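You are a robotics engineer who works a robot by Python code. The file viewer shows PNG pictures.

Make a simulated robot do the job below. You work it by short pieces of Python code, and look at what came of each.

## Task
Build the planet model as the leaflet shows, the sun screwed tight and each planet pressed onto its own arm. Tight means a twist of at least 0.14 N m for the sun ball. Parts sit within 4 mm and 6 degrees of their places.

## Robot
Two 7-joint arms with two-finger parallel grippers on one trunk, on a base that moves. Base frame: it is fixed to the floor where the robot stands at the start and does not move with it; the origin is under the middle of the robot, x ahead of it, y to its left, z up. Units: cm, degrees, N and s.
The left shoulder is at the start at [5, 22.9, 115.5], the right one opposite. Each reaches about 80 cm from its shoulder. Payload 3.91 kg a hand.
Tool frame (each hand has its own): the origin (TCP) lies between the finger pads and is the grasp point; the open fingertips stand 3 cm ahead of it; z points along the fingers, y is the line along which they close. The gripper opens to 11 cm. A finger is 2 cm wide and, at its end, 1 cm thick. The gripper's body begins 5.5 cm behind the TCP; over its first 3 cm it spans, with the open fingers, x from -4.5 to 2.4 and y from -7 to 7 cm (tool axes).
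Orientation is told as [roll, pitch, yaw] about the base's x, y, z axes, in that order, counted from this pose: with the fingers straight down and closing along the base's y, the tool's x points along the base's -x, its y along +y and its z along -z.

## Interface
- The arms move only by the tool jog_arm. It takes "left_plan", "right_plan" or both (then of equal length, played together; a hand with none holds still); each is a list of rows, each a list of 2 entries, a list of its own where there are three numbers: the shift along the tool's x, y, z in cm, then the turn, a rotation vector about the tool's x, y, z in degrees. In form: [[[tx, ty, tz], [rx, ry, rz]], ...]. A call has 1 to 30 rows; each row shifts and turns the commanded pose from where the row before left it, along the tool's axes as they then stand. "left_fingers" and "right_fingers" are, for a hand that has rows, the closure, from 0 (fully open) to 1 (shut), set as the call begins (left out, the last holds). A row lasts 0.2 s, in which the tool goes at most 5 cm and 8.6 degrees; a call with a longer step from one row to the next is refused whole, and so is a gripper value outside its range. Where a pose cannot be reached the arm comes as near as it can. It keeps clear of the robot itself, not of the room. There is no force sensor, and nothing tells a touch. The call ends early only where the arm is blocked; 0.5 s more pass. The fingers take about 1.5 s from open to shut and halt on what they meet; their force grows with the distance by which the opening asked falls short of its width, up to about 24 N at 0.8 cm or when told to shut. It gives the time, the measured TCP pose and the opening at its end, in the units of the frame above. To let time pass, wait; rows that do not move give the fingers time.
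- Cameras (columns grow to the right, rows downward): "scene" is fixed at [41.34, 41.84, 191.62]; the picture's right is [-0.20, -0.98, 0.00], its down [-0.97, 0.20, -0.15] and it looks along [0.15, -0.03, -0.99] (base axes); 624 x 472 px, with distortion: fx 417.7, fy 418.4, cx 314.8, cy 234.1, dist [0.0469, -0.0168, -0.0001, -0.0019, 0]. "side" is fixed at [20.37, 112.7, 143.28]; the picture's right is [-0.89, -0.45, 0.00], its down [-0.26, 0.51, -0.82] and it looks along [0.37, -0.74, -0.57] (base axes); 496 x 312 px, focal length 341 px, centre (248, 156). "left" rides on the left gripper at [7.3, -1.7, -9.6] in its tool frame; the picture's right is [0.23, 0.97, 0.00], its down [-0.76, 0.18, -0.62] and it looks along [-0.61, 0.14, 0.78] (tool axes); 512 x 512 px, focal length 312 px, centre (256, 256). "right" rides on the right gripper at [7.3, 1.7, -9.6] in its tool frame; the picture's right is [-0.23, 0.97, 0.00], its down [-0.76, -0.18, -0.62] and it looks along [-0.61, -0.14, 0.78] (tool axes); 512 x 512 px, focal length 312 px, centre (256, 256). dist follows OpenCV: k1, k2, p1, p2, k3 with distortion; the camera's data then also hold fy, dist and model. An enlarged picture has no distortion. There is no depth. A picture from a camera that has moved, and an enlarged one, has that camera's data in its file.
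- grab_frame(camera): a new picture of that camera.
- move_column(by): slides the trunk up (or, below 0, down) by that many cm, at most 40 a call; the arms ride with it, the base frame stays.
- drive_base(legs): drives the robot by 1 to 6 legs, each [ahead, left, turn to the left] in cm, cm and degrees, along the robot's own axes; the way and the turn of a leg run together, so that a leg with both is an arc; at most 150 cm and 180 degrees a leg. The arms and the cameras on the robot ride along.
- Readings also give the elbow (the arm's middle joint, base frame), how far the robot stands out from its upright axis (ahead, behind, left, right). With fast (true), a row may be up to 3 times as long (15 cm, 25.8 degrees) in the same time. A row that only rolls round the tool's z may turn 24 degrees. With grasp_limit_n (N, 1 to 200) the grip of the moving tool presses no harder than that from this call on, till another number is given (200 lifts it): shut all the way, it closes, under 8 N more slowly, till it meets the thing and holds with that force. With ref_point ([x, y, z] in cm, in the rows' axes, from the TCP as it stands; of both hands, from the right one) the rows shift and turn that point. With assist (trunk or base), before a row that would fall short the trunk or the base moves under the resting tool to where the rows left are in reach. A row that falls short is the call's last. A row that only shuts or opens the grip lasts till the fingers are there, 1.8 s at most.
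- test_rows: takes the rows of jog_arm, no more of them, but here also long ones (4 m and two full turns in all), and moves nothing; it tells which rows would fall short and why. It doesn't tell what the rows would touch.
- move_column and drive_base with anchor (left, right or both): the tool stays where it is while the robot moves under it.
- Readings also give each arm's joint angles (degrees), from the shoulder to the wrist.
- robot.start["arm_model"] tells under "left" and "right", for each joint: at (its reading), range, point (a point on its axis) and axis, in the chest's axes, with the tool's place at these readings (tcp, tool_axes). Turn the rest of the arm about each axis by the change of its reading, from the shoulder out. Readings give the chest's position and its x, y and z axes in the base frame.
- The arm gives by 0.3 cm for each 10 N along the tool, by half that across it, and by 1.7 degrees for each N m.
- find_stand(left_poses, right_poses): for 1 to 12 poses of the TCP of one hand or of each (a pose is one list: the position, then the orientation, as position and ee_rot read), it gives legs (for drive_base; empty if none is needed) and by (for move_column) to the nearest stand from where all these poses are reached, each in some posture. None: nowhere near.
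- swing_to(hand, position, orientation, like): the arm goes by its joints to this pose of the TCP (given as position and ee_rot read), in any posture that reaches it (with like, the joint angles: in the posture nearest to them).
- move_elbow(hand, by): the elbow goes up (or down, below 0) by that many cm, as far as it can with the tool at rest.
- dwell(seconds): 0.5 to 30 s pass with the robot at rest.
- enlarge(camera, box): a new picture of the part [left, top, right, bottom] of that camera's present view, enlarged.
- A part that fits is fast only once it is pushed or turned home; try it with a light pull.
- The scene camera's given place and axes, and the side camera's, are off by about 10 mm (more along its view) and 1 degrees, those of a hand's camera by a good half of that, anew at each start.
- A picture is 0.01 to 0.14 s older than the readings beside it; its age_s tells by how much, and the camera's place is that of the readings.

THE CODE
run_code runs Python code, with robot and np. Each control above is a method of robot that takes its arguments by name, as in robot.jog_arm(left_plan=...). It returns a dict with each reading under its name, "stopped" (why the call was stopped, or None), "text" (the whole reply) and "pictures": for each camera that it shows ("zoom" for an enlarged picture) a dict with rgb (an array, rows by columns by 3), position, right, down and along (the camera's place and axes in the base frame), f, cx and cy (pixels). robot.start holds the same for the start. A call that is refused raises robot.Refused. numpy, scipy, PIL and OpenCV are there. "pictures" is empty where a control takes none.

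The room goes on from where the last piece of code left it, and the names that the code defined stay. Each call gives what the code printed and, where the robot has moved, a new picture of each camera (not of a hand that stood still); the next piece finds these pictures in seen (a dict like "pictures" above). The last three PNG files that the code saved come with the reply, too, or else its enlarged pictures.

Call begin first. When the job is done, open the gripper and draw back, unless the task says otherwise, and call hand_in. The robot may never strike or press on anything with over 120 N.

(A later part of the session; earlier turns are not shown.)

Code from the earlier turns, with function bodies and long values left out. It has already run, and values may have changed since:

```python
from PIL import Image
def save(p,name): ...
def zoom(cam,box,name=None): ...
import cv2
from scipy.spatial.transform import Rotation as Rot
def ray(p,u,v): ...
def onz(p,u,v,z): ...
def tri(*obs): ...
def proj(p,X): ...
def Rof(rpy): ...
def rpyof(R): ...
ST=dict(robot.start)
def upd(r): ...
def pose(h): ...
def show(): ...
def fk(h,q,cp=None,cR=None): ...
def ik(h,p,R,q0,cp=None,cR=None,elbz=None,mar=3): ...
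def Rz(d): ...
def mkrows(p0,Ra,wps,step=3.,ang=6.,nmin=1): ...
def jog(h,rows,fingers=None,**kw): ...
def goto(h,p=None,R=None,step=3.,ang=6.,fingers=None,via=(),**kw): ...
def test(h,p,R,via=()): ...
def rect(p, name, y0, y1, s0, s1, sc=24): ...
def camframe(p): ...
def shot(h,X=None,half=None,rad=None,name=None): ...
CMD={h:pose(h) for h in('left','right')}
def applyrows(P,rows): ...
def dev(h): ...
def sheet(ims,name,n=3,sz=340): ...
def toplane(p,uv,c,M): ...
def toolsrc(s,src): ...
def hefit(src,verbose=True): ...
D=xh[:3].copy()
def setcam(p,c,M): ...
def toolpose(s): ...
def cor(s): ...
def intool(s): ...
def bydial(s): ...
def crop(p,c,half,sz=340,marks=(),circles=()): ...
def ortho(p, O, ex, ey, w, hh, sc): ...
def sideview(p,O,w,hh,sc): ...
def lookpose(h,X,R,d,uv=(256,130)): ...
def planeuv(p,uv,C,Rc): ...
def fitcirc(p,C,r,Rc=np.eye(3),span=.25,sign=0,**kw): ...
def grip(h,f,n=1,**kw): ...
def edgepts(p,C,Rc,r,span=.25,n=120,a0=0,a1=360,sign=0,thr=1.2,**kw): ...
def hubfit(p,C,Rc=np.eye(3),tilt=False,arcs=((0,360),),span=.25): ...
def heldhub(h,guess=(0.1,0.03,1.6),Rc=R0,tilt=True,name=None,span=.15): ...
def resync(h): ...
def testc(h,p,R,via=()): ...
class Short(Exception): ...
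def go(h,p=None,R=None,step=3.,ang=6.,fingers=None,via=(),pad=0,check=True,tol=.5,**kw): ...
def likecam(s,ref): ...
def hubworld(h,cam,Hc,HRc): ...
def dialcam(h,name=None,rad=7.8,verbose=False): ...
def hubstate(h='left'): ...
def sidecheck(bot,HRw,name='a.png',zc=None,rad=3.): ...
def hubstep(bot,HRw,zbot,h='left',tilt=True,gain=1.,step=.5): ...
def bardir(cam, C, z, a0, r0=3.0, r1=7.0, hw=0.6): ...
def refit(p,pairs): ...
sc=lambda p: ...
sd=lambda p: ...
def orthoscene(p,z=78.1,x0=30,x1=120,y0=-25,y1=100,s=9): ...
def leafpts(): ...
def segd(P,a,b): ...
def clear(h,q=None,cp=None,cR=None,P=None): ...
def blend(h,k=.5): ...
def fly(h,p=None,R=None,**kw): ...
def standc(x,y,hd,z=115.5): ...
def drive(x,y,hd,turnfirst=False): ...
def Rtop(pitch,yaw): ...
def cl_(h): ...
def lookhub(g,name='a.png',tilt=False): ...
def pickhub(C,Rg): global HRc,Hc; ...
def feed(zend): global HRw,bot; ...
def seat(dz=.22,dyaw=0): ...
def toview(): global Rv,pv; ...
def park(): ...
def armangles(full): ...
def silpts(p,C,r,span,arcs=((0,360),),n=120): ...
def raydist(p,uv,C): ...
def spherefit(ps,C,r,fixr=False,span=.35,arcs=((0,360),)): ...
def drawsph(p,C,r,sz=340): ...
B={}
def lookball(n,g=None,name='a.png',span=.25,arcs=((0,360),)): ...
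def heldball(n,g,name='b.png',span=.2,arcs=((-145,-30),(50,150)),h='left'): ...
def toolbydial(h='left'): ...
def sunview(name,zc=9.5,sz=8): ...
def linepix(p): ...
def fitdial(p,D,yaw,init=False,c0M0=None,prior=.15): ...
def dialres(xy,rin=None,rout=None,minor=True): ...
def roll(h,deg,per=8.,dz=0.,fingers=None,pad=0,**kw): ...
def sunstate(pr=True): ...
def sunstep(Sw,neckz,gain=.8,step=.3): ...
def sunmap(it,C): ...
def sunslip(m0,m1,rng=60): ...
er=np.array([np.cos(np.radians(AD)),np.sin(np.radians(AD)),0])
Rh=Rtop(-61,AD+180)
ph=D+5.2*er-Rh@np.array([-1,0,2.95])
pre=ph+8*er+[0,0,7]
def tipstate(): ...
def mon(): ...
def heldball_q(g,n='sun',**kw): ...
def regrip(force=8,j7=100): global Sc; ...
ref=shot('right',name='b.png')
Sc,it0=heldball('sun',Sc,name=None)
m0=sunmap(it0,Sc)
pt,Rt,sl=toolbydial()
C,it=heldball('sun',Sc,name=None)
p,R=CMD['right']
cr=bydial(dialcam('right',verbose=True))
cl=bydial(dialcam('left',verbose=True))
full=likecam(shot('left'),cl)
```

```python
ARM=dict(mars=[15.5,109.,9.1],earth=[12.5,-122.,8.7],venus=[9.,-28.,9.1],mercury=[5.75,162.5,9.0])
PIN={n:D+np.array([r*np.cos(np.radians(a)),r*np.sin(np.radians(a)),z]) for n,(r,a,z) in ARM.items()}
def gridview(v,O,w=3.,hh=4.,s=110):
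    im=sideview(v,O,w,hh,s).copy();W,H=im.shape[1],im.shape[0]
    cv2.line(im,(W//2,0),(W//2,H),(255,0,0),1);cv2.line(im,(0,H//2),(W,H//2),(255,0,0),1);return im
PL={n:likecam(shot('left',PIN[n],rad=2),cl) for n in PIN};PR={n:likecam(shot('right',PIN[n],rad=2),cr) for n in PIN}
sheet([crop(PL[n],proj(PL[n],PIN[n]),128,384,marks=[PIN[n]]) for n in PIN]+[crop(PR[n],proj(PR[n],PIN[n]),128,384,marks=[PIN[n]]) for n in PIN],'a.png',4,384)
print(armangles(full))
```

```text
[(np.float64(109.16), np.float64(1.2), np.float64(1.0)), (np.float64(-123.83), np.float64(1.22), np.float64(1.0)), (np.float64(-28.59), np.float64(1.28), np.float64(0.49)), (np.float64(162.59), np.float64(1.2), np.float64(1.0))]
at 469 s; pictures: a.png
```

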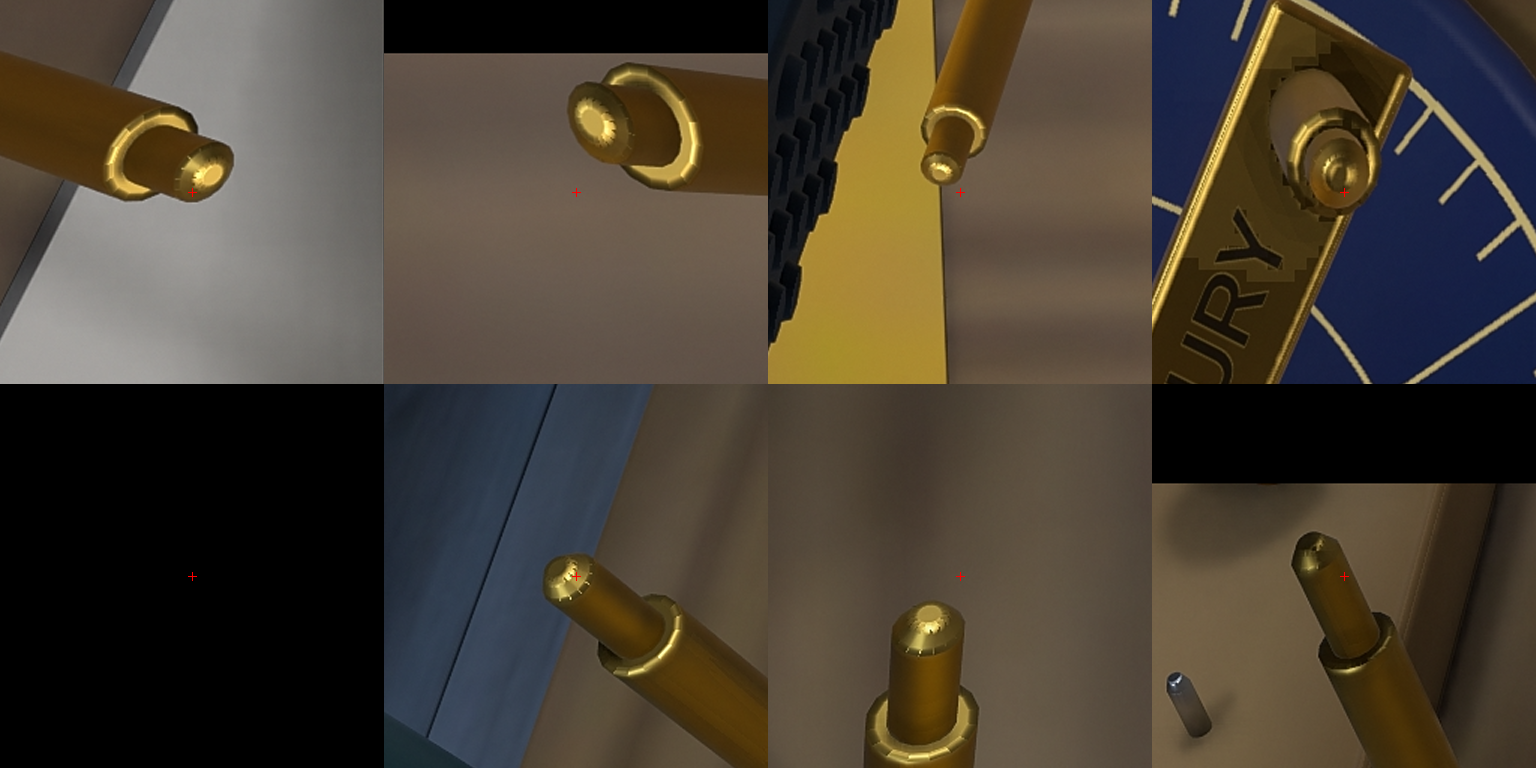

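```python
def fromcrop(p,X,uv,half=128,sz=384): return (p,*(proj(p,X)-half+np.array(uv)*2*half/sz))
obs=dict(earth=((210,121),(178,187)),venus=((172,171),(162,229)),mercury=((188,174),(162,160)))
def pol(X): v=X-D;return round(np.hypot(*v[:2]),3),round(np.degrees(np.arctan2(v[1],v[0])),2),round(v[2],3)
NP={}
for n,(a,b) in obs.items():
    X,e=tri(fromcrop(PL[n],PIN[n],a),fromcrop(PR[n],PIN[n],b));NP[n]=X;print(n,X,e,pol(X))
for z in(8.9,9.1,9.3): print(pol(onz(*fromcrop(PL['mars'],PIN['mars'],(210,174)),D[2]+z)))
PIN.update(NP)
Image.fromarray(np.hstack([gridview(PR[n],PIN[n]-[0,0,.5],3,3,130) for n in('earth','venus','mercury')])).save('b.png')
fly('right',[76,0,98],Rtop(-45,70),step=2.5)
fly('right',[68,-12,102],Rof([0,-20,5])@Rz(150),fingers=0)
p,R=CMD['right'];fly('right',p,Rof([0,-20,5]),via=[(p,R@Rz(-75))],ang=8)
toview();show()
```

```text
earth [60.626 17.438 87.985] [0.01 0.01] (np.float64(12.584), np.float64(-123.66), np.float64(8.533))
venus [75.408 23.495 88.465] [0.016 0.016] (np.float64(8.969), np.float64(-29.5), np.float64(9.013))
mercury [62.006 29.583 88.703] [0.017 0.017] (np.float64(5.84), np.float64(163.37), np.float64(9.251))
(np.float64(15.722), np.float64(109.09), np.float64(8.9))
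(np.float64(15.596), np.float64(109.36), np.float64(9.1))
(np.float64(15.469), np.float64(109.62), np.float64(9.3))
74 [58.864  6.948 91.741]
t 480.6 base [20.51, 11.33, 9.3] chest [20.54, 11.53, 115.4] out [54.1, 29.5, 40.4, 55.8]
  left [67.7, 27.86, 98.97] [0.1, 0.2, -7.2] open 6.07 q [82.9, 23.9, -75.4, 87.9, 83.1, -101.6, 45.8] elb [48.45, 50.07, 112.25]
  right [58.97, 7.07, 91.59] [0.2, -46.1, 73.8] open 10.97 q [67.7, 64.4, -89.6, 132.1, -116.2, 36.1, -172.0] elb [47.68, -34.73, 109.42]
at 481 s; pictures: scene, right, side, b.png
```

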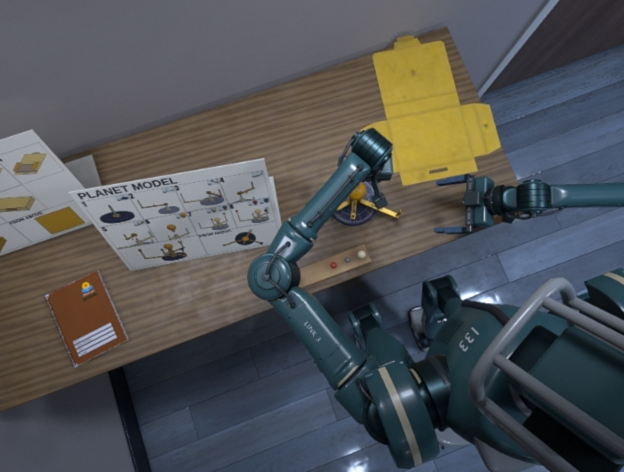

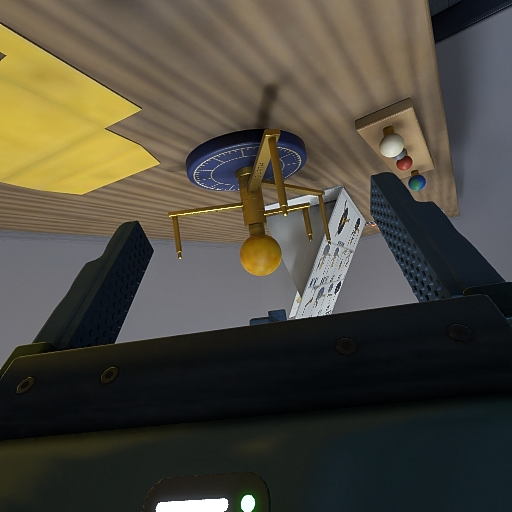

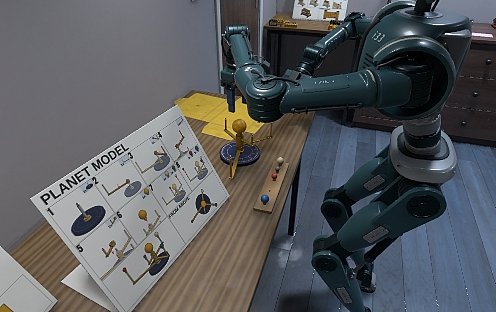

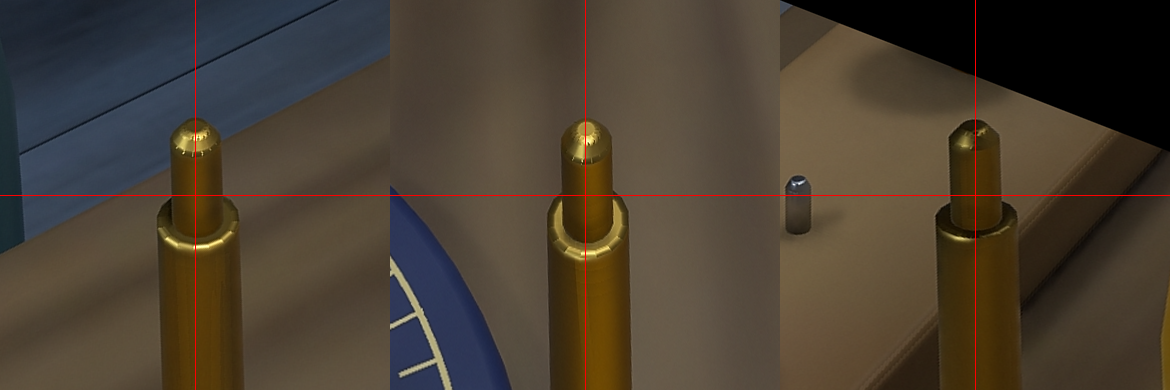

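```python
for n,r in dict(mercury=.75,mars=.9,venus=1.15,earth=1.2).items(): B[n][1]=r
def pickball(n,yaw=-80.5,zt=2.15):
    global Bc
    S,r=B[n];Rg=Rof([0,0,yaw]);p,R=CMD['left']
    fly('left',S+[0,0,7.5],Rg,via=[(np.r_[p[:2],max(p[2],98)],R),(np.r_[S[:2],98],Rg)],fingers=1-(2*r+1.6)/11,step=2.5,pad=2,grasp_limit_n=200)
    C,Ct=lookball(n,name=None)
    d=Ct-np.array([0,.06,zt+1.2]);assert abs(d[:2]).max()<.6 and 3.5<d[2]<4.8,d
    p,R=CMD['left'];go('left',p+R@d,R,step=1.2,pad=2,tol=.8)
    C,Ct=lookball(n,C,name='a.png')
    d=Ct-np.array([0,.06,zt]);assert abs(d[:2]).max()<.4 and .8<d[2]<1.6,d
    p,R=CMD['left'];go('left',p+R@d,R,step=.4,pad=2,tol=.8)
    grip('left',1.,3);print('opening',ST['left_opening'])
    Bc,_=heldball(n,[0,.06,zt],name=None)
    p,R=CMD['left'];go('left',p+[0,0,1.5],R,step=.3,pad=2,tol=.8)
    Bc,_=heldball(n,Bc);zoom('side',[245,145,305,215],'c.png')
pickball('mercury');show()
```

```text
mercury [51.601 32.89  80.525] 0.0024 0.99 in tool [-0.052 -0.045  7.547]
mercury [51.646 32.92  80.577] 0.0026 1.0 in tool [-0.087  0.209  3.235]
opening 1.34
mercury held in tool [-0.071  0.077  2.12 ] 0.0022 0.96
mercury held in tool [-0.046  0.063  2.071] 0.0023 0.97
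t 490.4 base [20.51, 11.33, 9.3] chest [20.46, 11.48, 115.96] out [44.4, 29.5, 50.5, 55.7]
  left [51.57, 32.76, 84.37] [-0.1, 0.0, -80.7] open 1.34 q [62.6, 47.6, -85.4, 123.1, 66.0, -86.9, -14.7] elb [37.89, 59.22, 105.92]
  right [59.01, 7.06, 91.63] [0.1, -46.1, 73.6] open 10.97 q [67.0, 64.2, -90.0, 131.6, -117.2, 35.5, -171.9] elb [47.27, -34.55, 109.82]
at 490 s; pictures: scene, left, side, a.png, b.png, c.png
```

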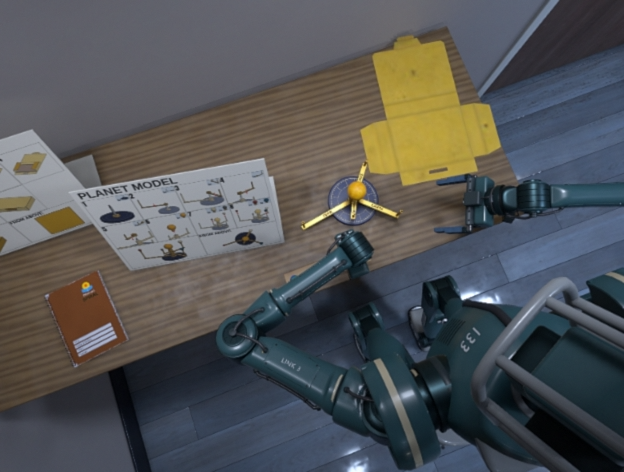

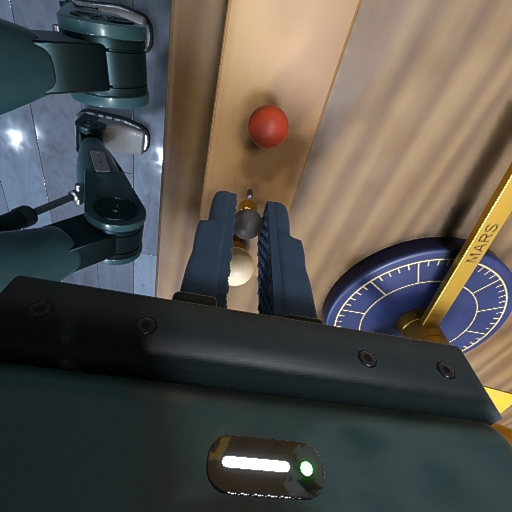

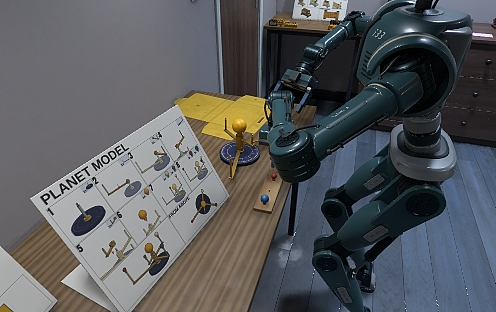

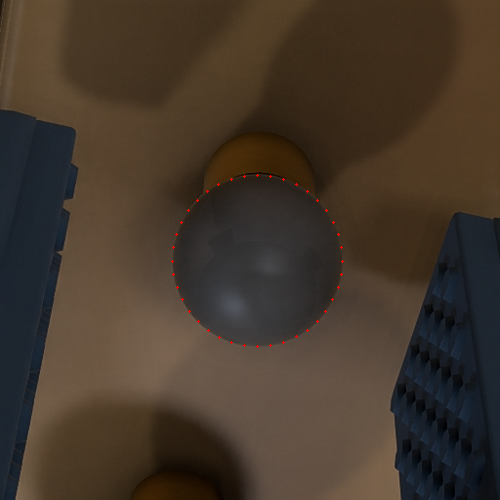

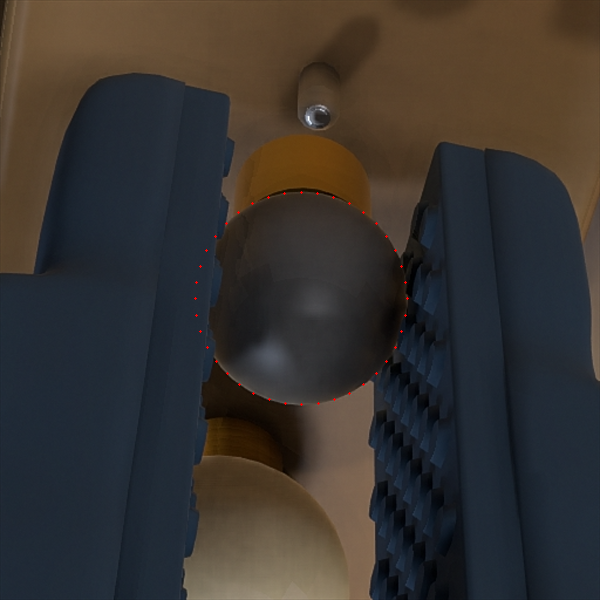

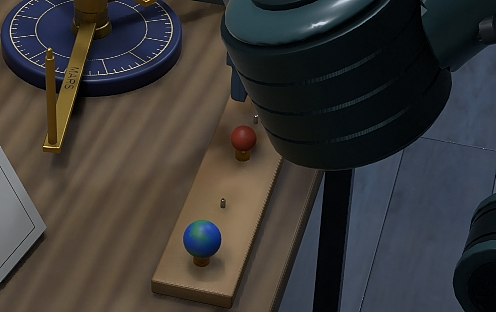

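```python
def ballstate(n,pr=True):
    pt,Rt,sl=toolbydial();Bw=pt+Rt@Bc
    if pr: print(n,'ball rel pin tip',Bw-PIN[n],'cmd z',CMD['left'][0][2].round(3),'tilt',np.degrees(-Rt[:2,2]).round(2),'corr',sl['corr'].round(2))
    return Bw,Rt,sl
def planetview(n,name='a.png',dz=.6,obs='right'):
    Bw,Rt,sl=ballstate(n);r=B[n][1];O=PIN[n]+[0,0,dz];ims=[]
    for h,cam in((obs,None),('left',bydial(sl))):
        cam=bydial(dialcam(h)) if cam is None else cam
        v=likecam(shot(h,O,rad=2.5),cam);s=150;im=gridview(v,O,4,5,s)
        d=O-v['position'];d[2]=0;d/=np.linalg.norm(d);ex=np.cross(d,[0,0,1])
        if h!='left': cv2.circle(im,(int(300+s*(Bw-O)@ex),int(375-s*(Bw[2]-O[2]))),int(r*s),(0,255,0),1)
        ims.append(im)
    Image.fromarray(np.hstack(ims)).save(name);return Bw
def ballstep(n,Bw,z,gain=.8,step=.3):
    p,R=CMD['left'];go('left',p+np.r_[(PIN[n][:2]-Bw[:2])*gain,z-(Bw[2]-PIN[n][2])],R,step=step,pad=1,check=False,tol=1.5);return ballstate(n)[0]
def overpin(n,yaw,gap=1.):
    Rg=Rof([0,0,yaw]);p,R=CMD['left'];t=PIN[n]+[0,0,B[n][1]+.75+gap]-Rg@Bc
    fly('left',t,Rg,via=[(np.r_[p[:2],97.5],R),(np.r_[t[:2],97.5],Rg)],step=2.5,pad=2);cl_('left')
overpin('mercury',-16.6)
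Bc,_=heldball('mercury',Bc,name=None)
Bw=ballstate('mercury')[0];Bw=ballstep('mercury',Bw,2.0,1.)
Bw=planetview('mercury')
```

```text
left clear {'upper': 22.0, 'fore': 17.4, 'wrist': 15.6, 'body': 13.5, 'cam': 22.4, 'wall': 38.3} q [74.5, 33.2, -77.2, 104.2, 78.2, -97.1, 42.8]
mercury held in tool [-0.111  0.086  2.187] 0.0039 0.99
mercury ball rel pin tip [0.031 0.081 2.422] cmd z 93.288 tilt [-0.21 -0.09] corr [ 0.06 -0.13  0.02 -0.08 -0.06  0.2 ]
mercury ball rel pin tip [ 0.019 -0.04   1.969] cmd z 92.866 tilt [-0.26 -0.09] corr [ 0.02 -0.02  0.02 -0.05  0.01  0.2 ]
mercury ball rel pin tip [ 0.019 -0.041  1.97 ] cmd z 92.866 tilt [-0.25 -0.09] corr [ 0.02 -0.02  0.02 -0.05  0.02  0.2 ]
at 496 s; pictures: scene, left, side, a.png
```

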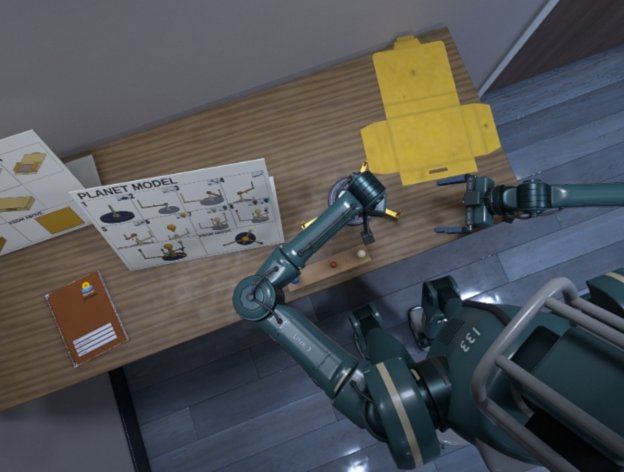

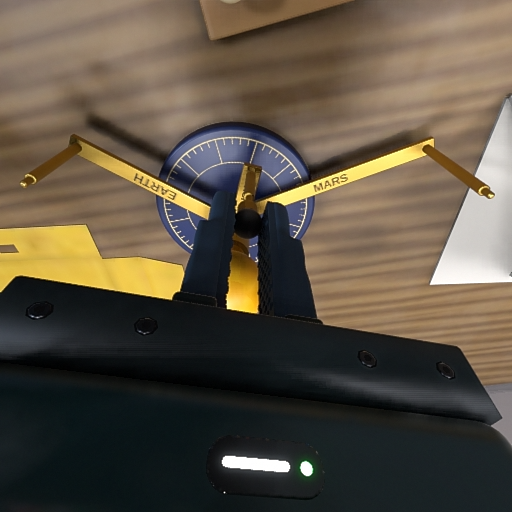

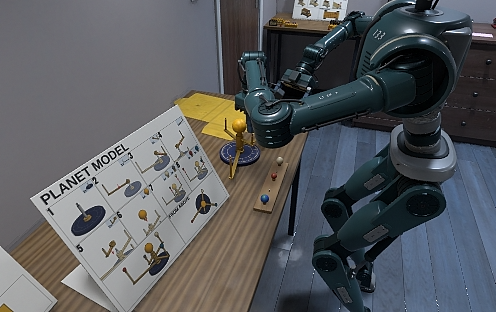

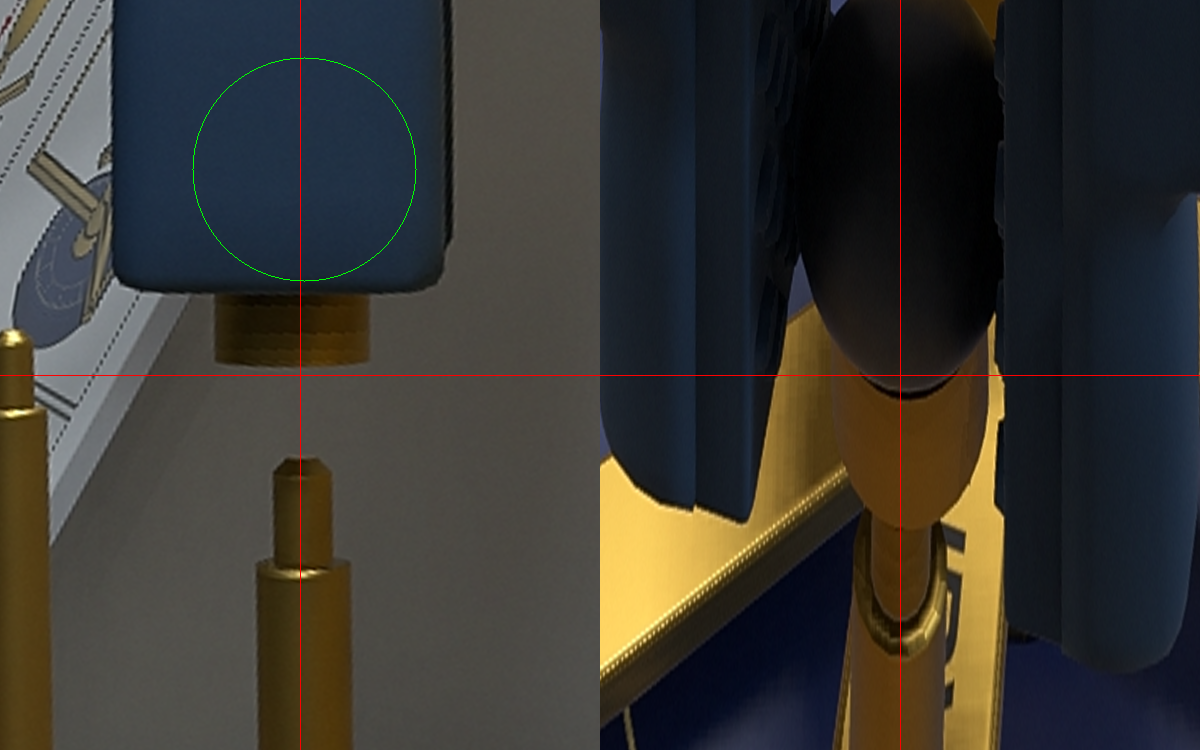

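```python
Bc=np.array([-.046,.063,2.08]);n='mercury'
Bw=ballstate(n)[0]
for z in(1.7,1.58,1.54,1.52):
    Bw=ballstep(n,Bw,z,.75)
    if z<1.6 and np.linalg.norm((Bw-PIN[n])[:2])<.045: break
off=CMD['left'][0][2]-(Bw[2]-PIN[n][2])
def press(n,dz,k=1):
    for i in range(k):
        p,R=CMD['left'];go('left',p-[0,0,dz],R,step=.05,pad=1,check=False,tol=1.5);Bw,Rt,sl=ballstate(n)
        lag=Bw[2]-PIN[n][2]-(CMD['left'][0][2]-off);print('    lag',lag.round(3))
    return Bw,lag
for i in range(9):
    Bw,lag=press(n,.1)
    if lag>.2: break
Bw=planetview(n);heldball(n,Bc);
```

```text
mercury ball rel pin tip [-0.05  -0.044  2.076] cmd z 92.866 tilt [-0.25 -0.09] corr [ 0.02 -0.02  0.02 -0.05  0.02  0.2 ]
mercury ball rel pin tip [0.066 0.047 1.688] cmd z 92.49 tilt [-0.16 -0.07] corr [-0.01 -0.05 -0.04  0.02  0.    0.2 ]
mercury ball rel pin tip [ 0.034 -0.061  1.577] cmd z 92.382 tilt [-0.21 -0.1 ] corr [ 0.03 -0.11  0.01 -0.07 -0.01  0.21]
mercury ball rel pin tip [ 0.036 -0.065  1.58 ] cmd z 92.344 tilt [-0.23 -0.09] corr [ 0.03 -0.12  0.01 -0.07 -0.03  0.22]
mercury ball rel pin tip [-0.048  0.043  1.478] cmd z 92.285 tilt [-0.23 -0.09] corr [ 0.06  0.03 -0.08  0.06  0.02  0.21]
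mercury ball rel pin tip [-0.019  0.078  1.372] cmd z 92.185 tilt [-0.26 -0.15] corr [ 0.08 -0.08  0.06  0.01 -0.05  0.19]
    lag -0.006
mercury ball rel pin tip [-0.054 -0.033  1.283] cmd z 92.085 tilt [-0.22 -0.09] corr [-0.05 -0.    0.05 -0.01  0.    0.21]
    lag 0.004
mercury ball rel pin tip [-0.057 -0.046  1.282] cmd z 91.985 tilt [-0.23 -0.08] corr [-0.04  0.    0.06 -0.04 -0.05  0.3 ]
    lag 0.104
mercury ball rel pin tip [-0.06  -0.055  1.1  ] cmd z 91.885 tilt [-0.18 -0.06] corr [ 0.1  -0.05  0.03 -0.05 -0.03  0.31]
    lag 0.021
mercury ball rel pin tip [-0.063 -0.054  0.999] cmd z 91.785 tilt [-0.19 -0.07] corr [-0.01 -0.09 -0.02 -0.05 -0.04  0.25]
    lag 0.02
mercury ball rel pin tip [-0.048  0.028  0.874] cmd z 91.685 tilt [-0.22 -0.08] corr [ 0.   -0.06 -0.07 -0.03 -0.05  0.29]
    lag -0.005
mercury ball rel pin tip [-0.049  0.042  0.78 ] cmd z 91.585 tilt [-0.2  -0.06] corr [-0.04  0.03 -0.02 -0.08 -0.06  0.31]
    lag 0.001
mercury ball rel pin tip [-0.046  0.039  0.77 ] cmd z 91.485 tilt [-0.2  -0.07] corr [-0.04  0.02 -0.02 -0.12 -0.04  0.31]
    lag 0.091
mercury ball rel pin tip [-0.045  0.035  0.666] cmd z 91.385 tilt [-0.22 -0.08] corr [ 0.03 -0.15  0.   -0.13 -0.07  0.27]
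    lag 0.087
mercury ball rel pin tip [-0.045  0.035  0.666] cmd z 91.385 tilt [-0.22 -0.08] corr [ 0.03 -0.15  0.   -0.13 -0.07  0.27]
mercury held in tool [-0.055  0.064  2.088] 0.0032 0.94
at 504 s; pictures: scene, left, side, a.png, b.png
```

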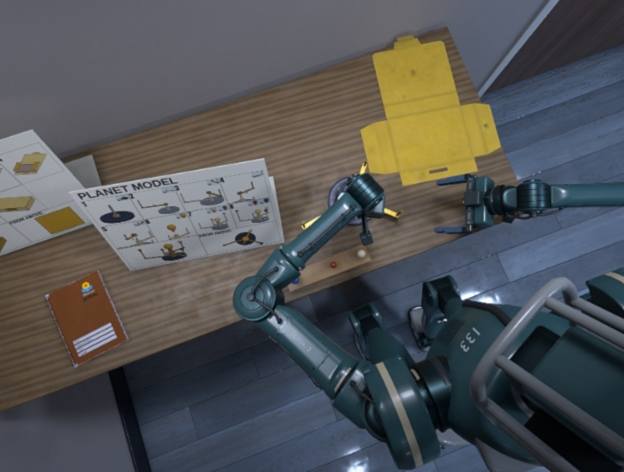

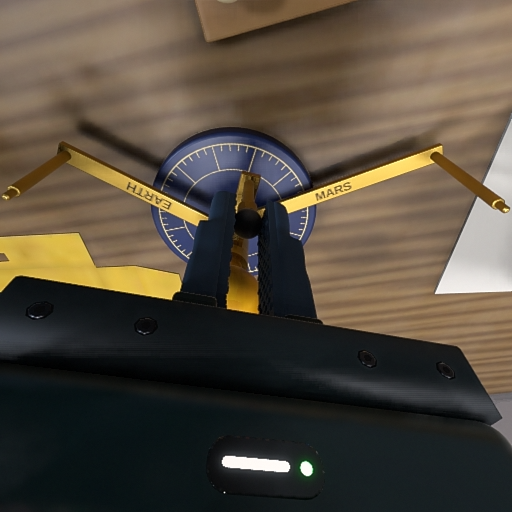

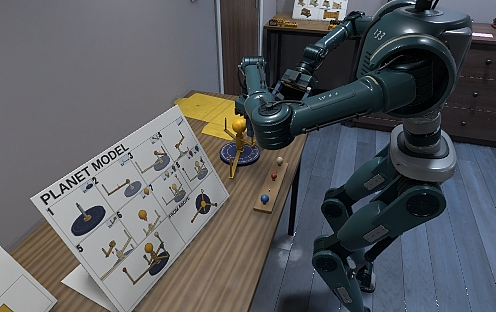

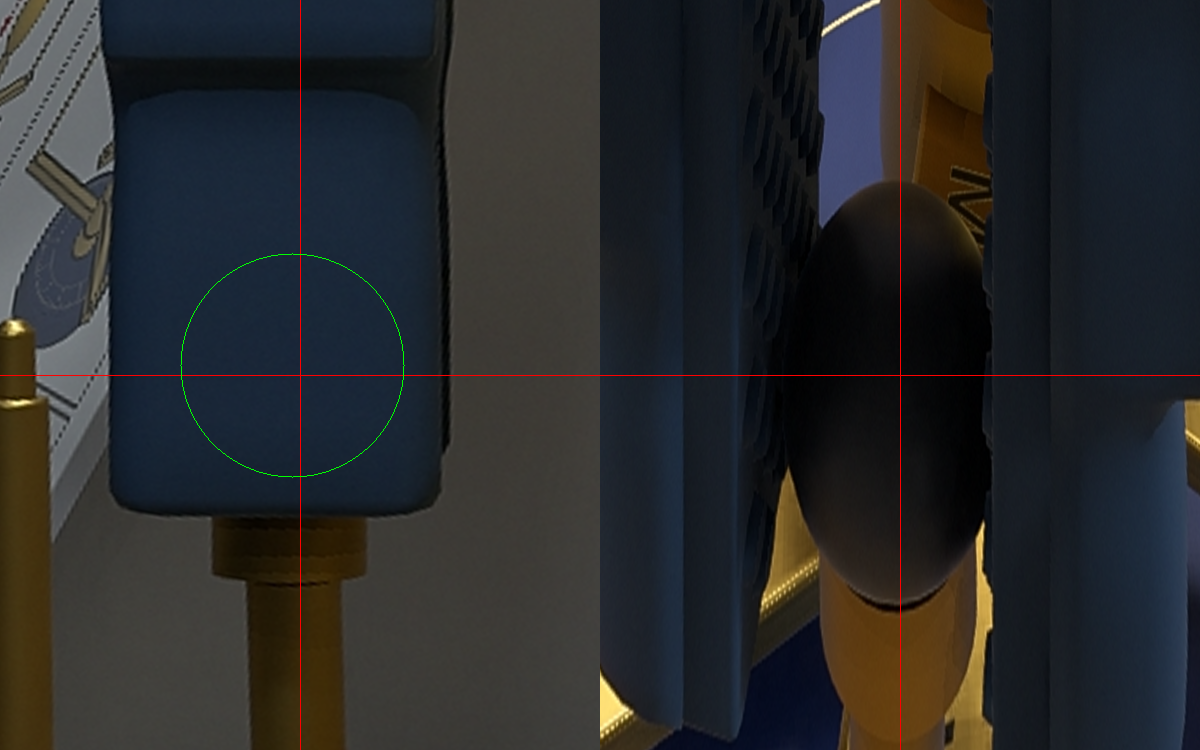

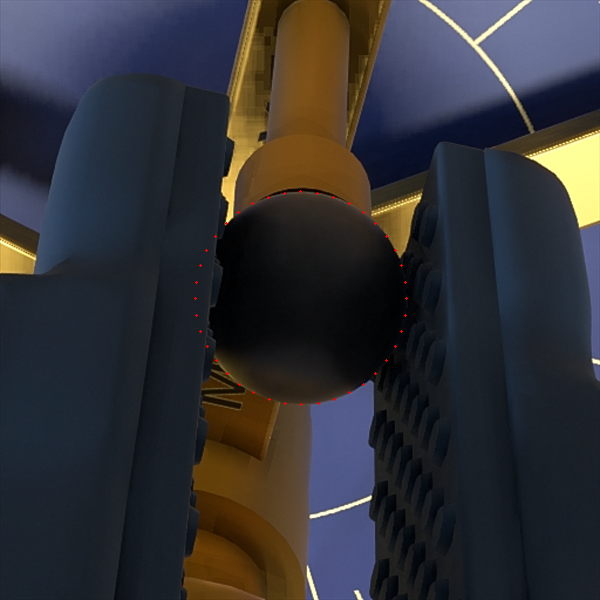

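```python
for i in range(6):
    Bw,lag=press(n,.08)
    if lag>.33: break
planetview(n,'a.png');heldball(n,Bc,name=None)
print('back');
for i in range(8):
    Bw,lag=press(n,-.1)
    if lag<-.1 or Bw[2]-PIN[n][2]>.95: break
planetview(n,'b.png');heldball(n,Bc,name=None);
```

```text
mercury ball rel pin tip [-0.052  0.039  0.557] cmd z 91.305 tilt [-0.21 -0.09] corr [ 0.09  0.03 -0.03 -0.06 -0.05  0.31]
    lag 0.058
mercury ball rel pin tip [-0.069  0.037  0.511] cmd z 91.225 tilt [-0.3 -0.1] corr [ 0.05 -0.    0.05 -0.05 -0.05  0.21]
    lag 0.093
mercury ball rel pin tip [-0.093  0.038  0.47 ] cmd z 91.145 tilt [-0.34 -0.1 ] corr [ 0.08 -0.06  0.06 -0.05 -0.07  0.21]
    lag 0.132
mercury ball rel pin tip [-0.097  0.039  0.461] cmd z 91.065 tilt [-0.33 -0.07] corr [ 0.08 -0.06  0.06 -0.07 -0.07  0.21]
    lag 0.202
mercury ball rel pin tip [-0.115  0.042  0.427] cmd z 90.985 tilt [-0.36 -0.06] corr [ 0.09 -0.02  0.03 -0.06 -0.04  0.24]
    lag 0.248
mercury ball rel pin tip [-0.13   0.038  0.41 ] cmd z 90.905 tilt [-0.37 -0.04] corr [ 0.09  0.01  0.04 -0.07 -0.05  0.24]
    lag 0.312
mercury ball rel pin tip [-0.13   0.038  0.409] cmd z 90.905 tilt [-0.38 -0.04] corr [ 0.09  0.    0.04 -0.07 -0.05  0.24]
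mercury held in tool [-0.061  0.064  2.093] 0.0034 0.94
back
mercury ball rel pin tip [-0.123  0.033  0.423] cmd z 91.005 tilt [-0.2  -0.04] corr [ 0.11 -0.06  0.01 -0.07 -0.01  0.23]
    lag 0.224
mercury ball rel pin tip [-0.118  0.031  0.45 ] cmd z 91.105 tilt [-0.33 -0.07] corr [ 0.03 -0.05  0.01 -0.06 -0.    0.23]
    lag 0.152
mercury ball rel pin tip [-0.088  0.033  0.502] cmd z 91.205 tilt [-0.15 -0.14] corr [ 0.02 -0.1  -0.03 -0.04 -0.05  0.19]
    lag 0.103
mercury ball rel pin tip [-0.072  0.026  0.543] cmd z 91.305 tilt [-0.25 -0.13] corr [ 0.01 -0.1  -0.03 -0.03 -0.04  0.17]
    lag 0.044
mercury ball rel pin tip [-0.089  0.035  0.552] cmd z 91.405 tilt [-0.43 -0.06] corr [ 0.01 -0.08 -0.   -0.04 -0.01  0.12]
    lag -0.047
mercury ball rel pin tip [-0.063 -0.044  0.69 ] cmd z 91.505 tilt [-0.22 -0.15] corr [ 0.09 -0.01 -0.   -0.07 -0.05  0.18]
    lag -0.008
mercury ball rel pin tip [ 0.016 -0.042  0.823] cmd z 91.605 tilt [-0.16 -0.13] corr [-0.01 -0.02 -0.05  0.01  0.    0.2 ]
    lag 0.025
mercury ball rel pin tip [-0.062 -0.042  1.053] cmd z 91.705 tilt [-0.32 -0.05] corr [ 0.02 -0.1  -0.09 -0.02  0.08  0.13]
    lag 0.155
mercury ball rel pin tip [-0.062 -0.041  1.052] cmd z 91.705 tilt [-0.32 -0.05] corr [ 0.02 -0.1  -0.09 -0.02  0.08  0.13]
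mercury held in tool [-0.059  0.064  2.091] 0.0035 0.96
at 515 s; pictures: scene, left, side, a.png, b.png
```

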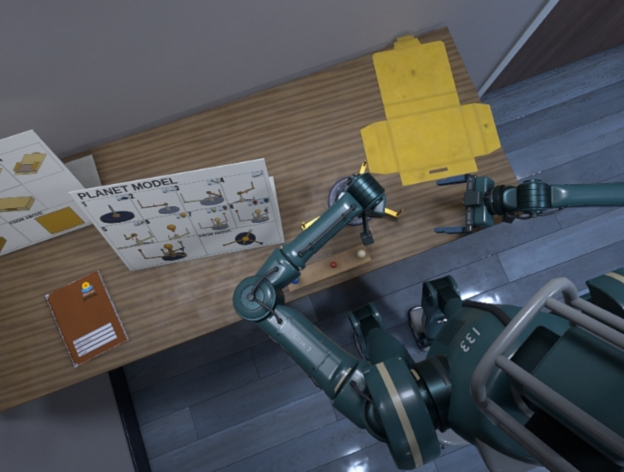

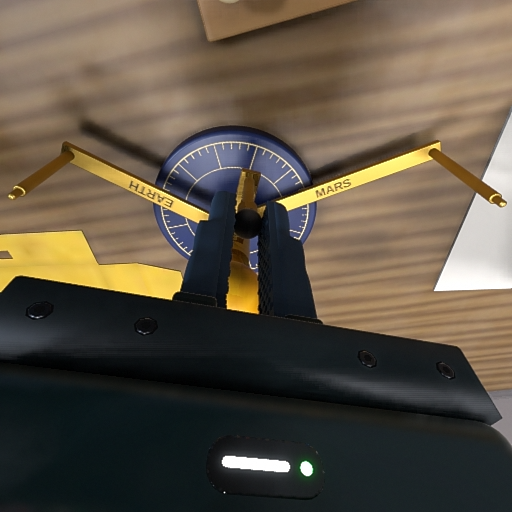

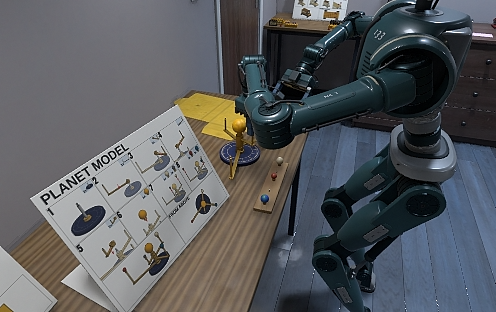

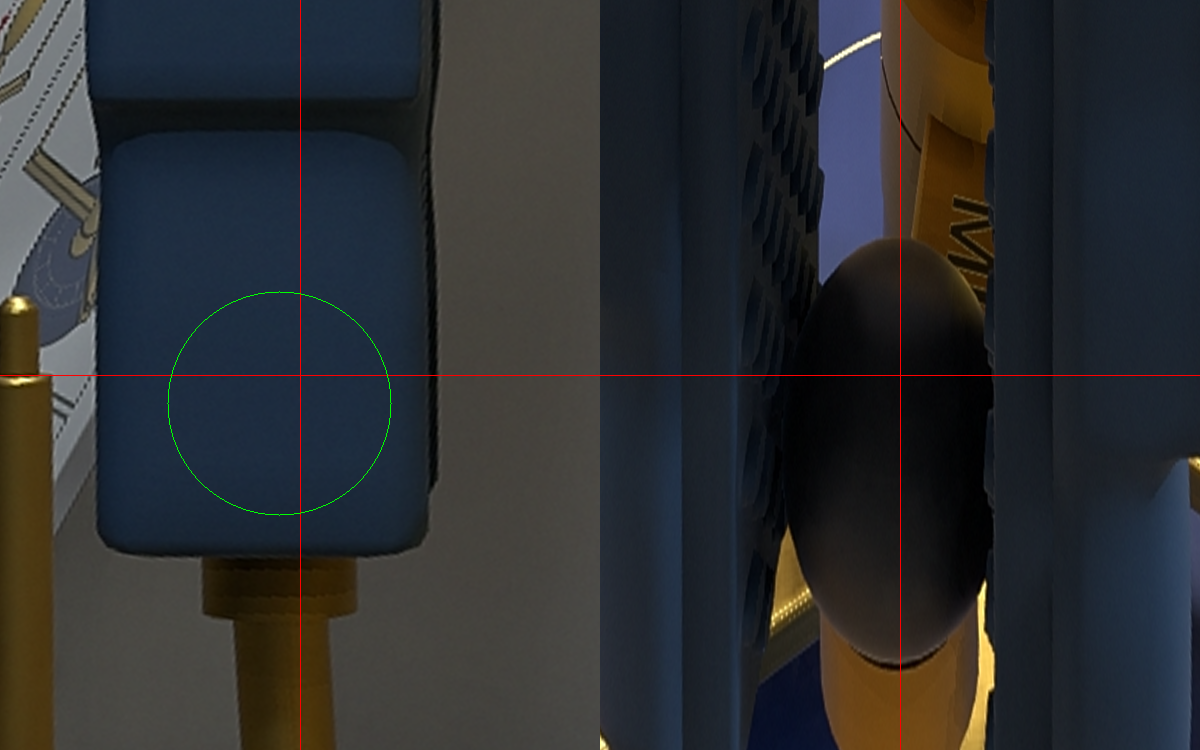

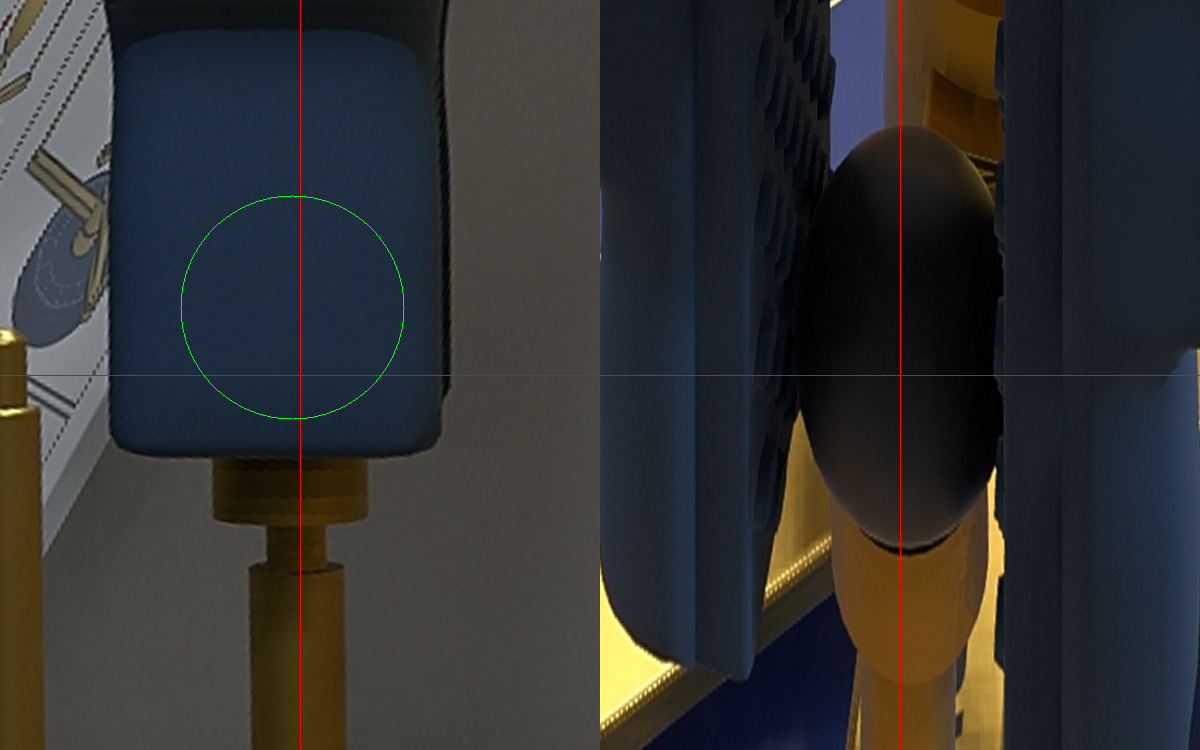

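```python
cr=bydial(dialcam('right'))
def strip(n,h='right',cam=None,zc=-1.9,w=1.8,hh=5.6,s=130):
    O=PIN[n]+[0,0,zc];v=likecam(shot(h,O,rad=hh/2+.6),cr if cam is None else cam);return sideview(v,O,w,hh,s)
def vshift(a,b,rows):
    g=lambda x:cv2.GaussianBlur(x.astype('f4').mean(2),(0,0),1.5)
    t=g(a)[rows[0]:rows[1],20:-20];r=cv2.matchTemplate(g(b),t,cv2.TM_CCOEFF_NORMED);y,x=np.unravel_index(r.argmax(),r.shape);return (rows[0]-y)/130
S0=strip(n);ST_=[S0];rec=[]
def pstep(dz):
    p,R=CMD['left'];go('left',p-[0,0,dz],R,step=.05,pad=1,check=False,tol=1.5);Bw,Rt,sl=ballstate(n,False)
    lag=Bw[2]-PIN[n][2]-(CMD['left'][0][2]-off);s=strip(n);ST_.append(s);d=vshift(S0,s,(500,660))
    print('cmd',CMD['left'][0][2].round(2),'ball',(Bw-PIN[n]).round(3),'lag',lag.round(3),'arm dz',round(d,3),'ball-arm',round(Bw[2]-PIN[n][2]-d,3));return Bw,lag,d
for i in range(9): pstep(.1)
def showstrips(L,name): Image.fromarray(np.hstack(L)).save(name)
showstrips(ST_[:10:1][::1][:7],'a.png');showstrips(ST_[7:],'b.png')
```

```text
cmd 91.6 ball [-0.065 -0.027  0.896] lag 0.097 arm dz -0.031 ball-arm 0.926
cmd 91.5 ball [-0.049  0.056  0.775] lag 0.077 arm dz -0.038 ball-arm 0.814
cmd 91.4 ball [-0.065 -0.027  0.668] lag 0.07 arm dz -0.054 ball-arm 0.722
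cmd 91.3 ball [-0.12  -0.036  0.574] lag 0.076 arm dz -0.138 ball-arm 0.713
cmd 91.2 ball [-0.103  0.06   0.501] lag 0.102 arm dz -0.185 ball-arm 0.685
cmd 91.1 ball [-0.1    0.075  0.496] lag 0.198 arm dz -0.177 ball-arm 0.673
cmd 91.0 ball [-0.126  0.031  0.435] lag 0.236 arm dz -0.269 ball-arm 0.704
cmd 90.9 ball [-0.134  0.004  0.412] lag 0.314 arm dz -0.277 ball-arm 0.689
cmd 90.8 ball [-0.136  0.003  0.38 ] lag 0.382 arm dz -0.315 ball-arm 0.695
at 521 s; pictures: scene, left, side, a.png, b.png
```

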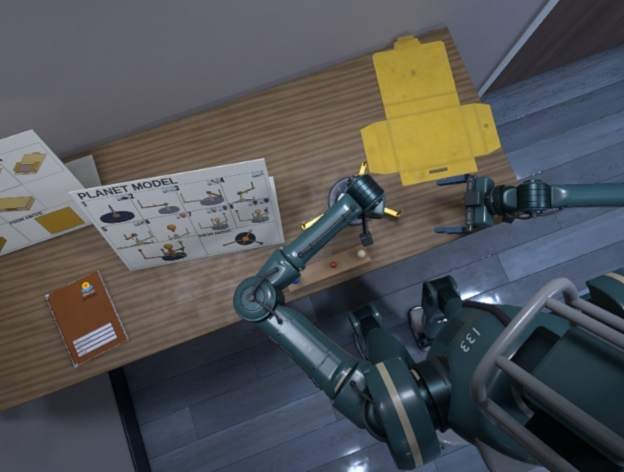

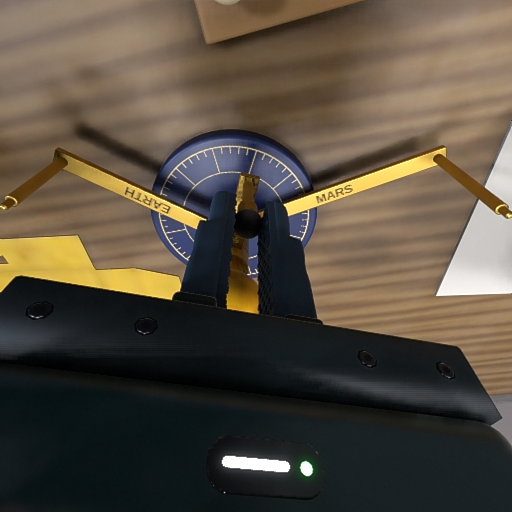

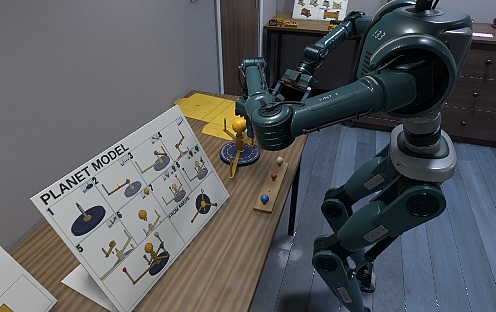

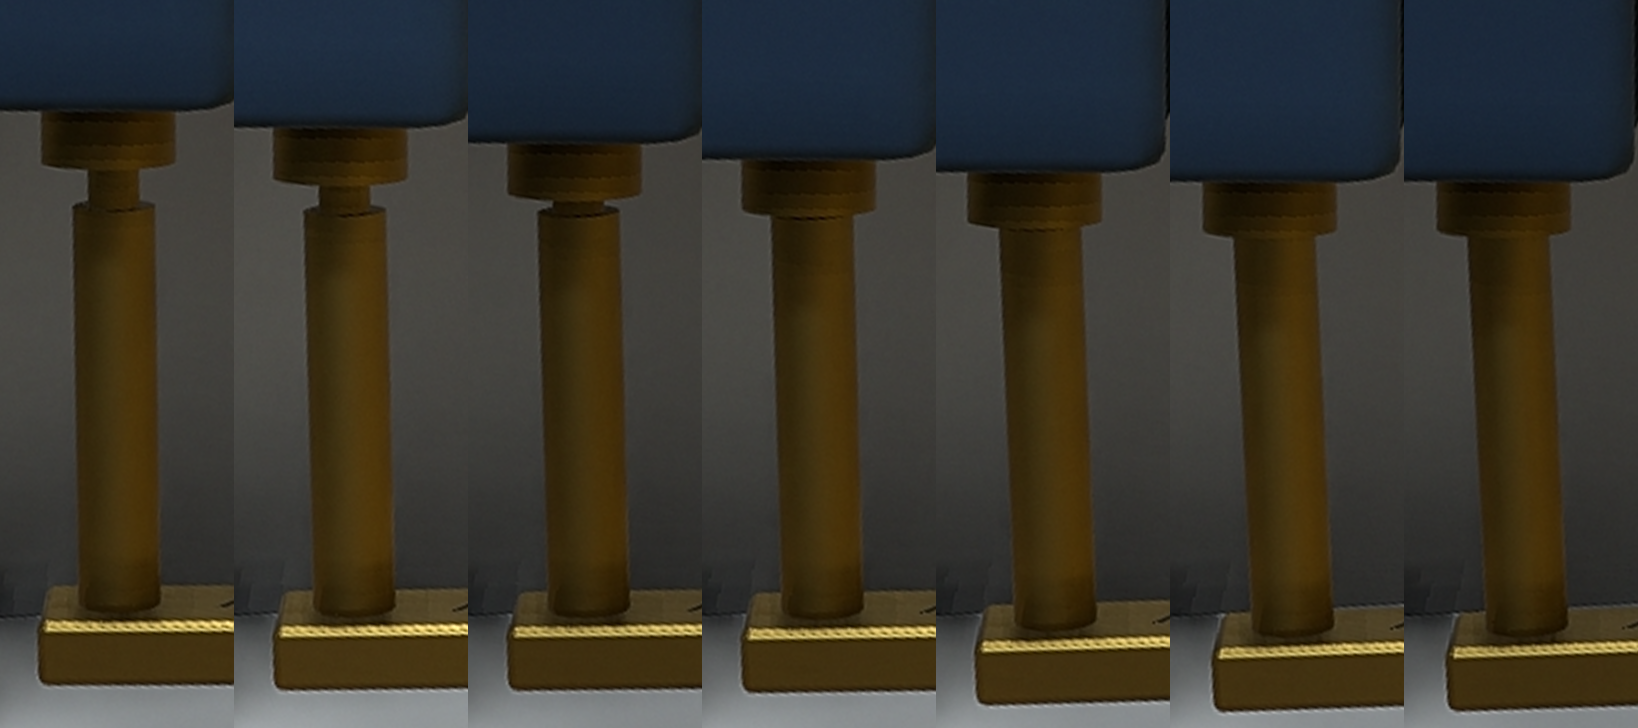

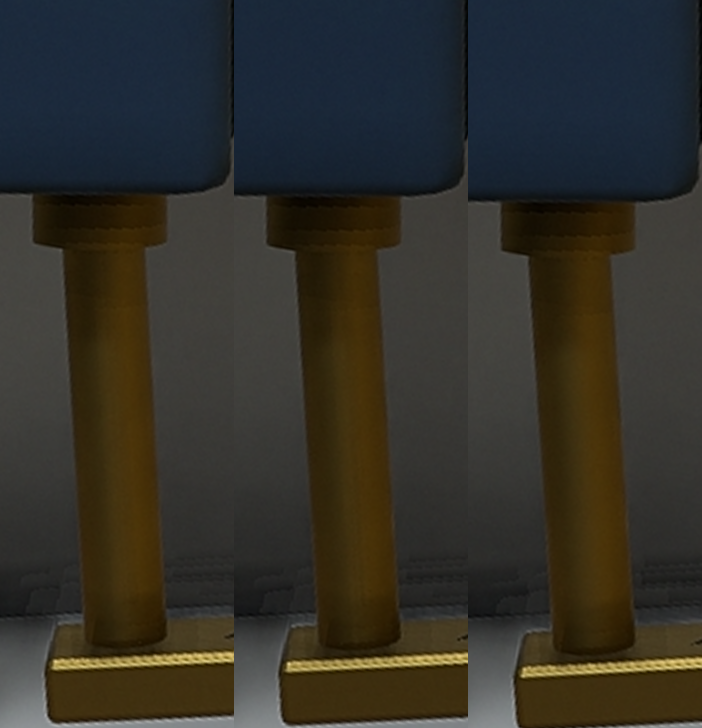

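```python
ST_=[]
pstep(-.3)
for i in range(7):
    Bw,lag,d=pstep(-.1)
    if Bw[2]-PIN[n][2]-d>.85 or lag<-.12: break
showstrips(ST_[-7:],'a.png')
```

```text
cmd 91.1 ball [-0.12  -0.006  0.429] lag 0.131 arm dz -0.277 ball-arm 0.706
cmd 91.2 ball [-0.115 -0.006  0.477] lag 0.079 arm dz -0.223 ball-arm 0.701
cmd 91.3 ball [-0.093  0.023  0.583] lag 0.085 arm dz -0.115 ball-arm 0.698
cmd 91.4 ball [-0.071  0.01   0.68 ] lag 0.082 arm dz -0.031 ball-arm 0.711
cmd 91.5 ball [-0.049  0.004  0.759] lag 0.061 arm dz 0.031 ball-arm 0.729
cmd 91.6 ball [-0.059 -0.016  0.838] lag 0.039 arm dz 0.077 ball-arm 0.761
cmd 91.7 ball [-0.055 -0.018  0.903] lag 0.004 arm dz 0.092 ball-arm 0.811
cmd 91.8 ball [-0.055 -0.016  0.958] lag -0.041 arm dz 0.092 ball-arm 0.865
at 527 s; pictures: scene, left, side, a.png
```

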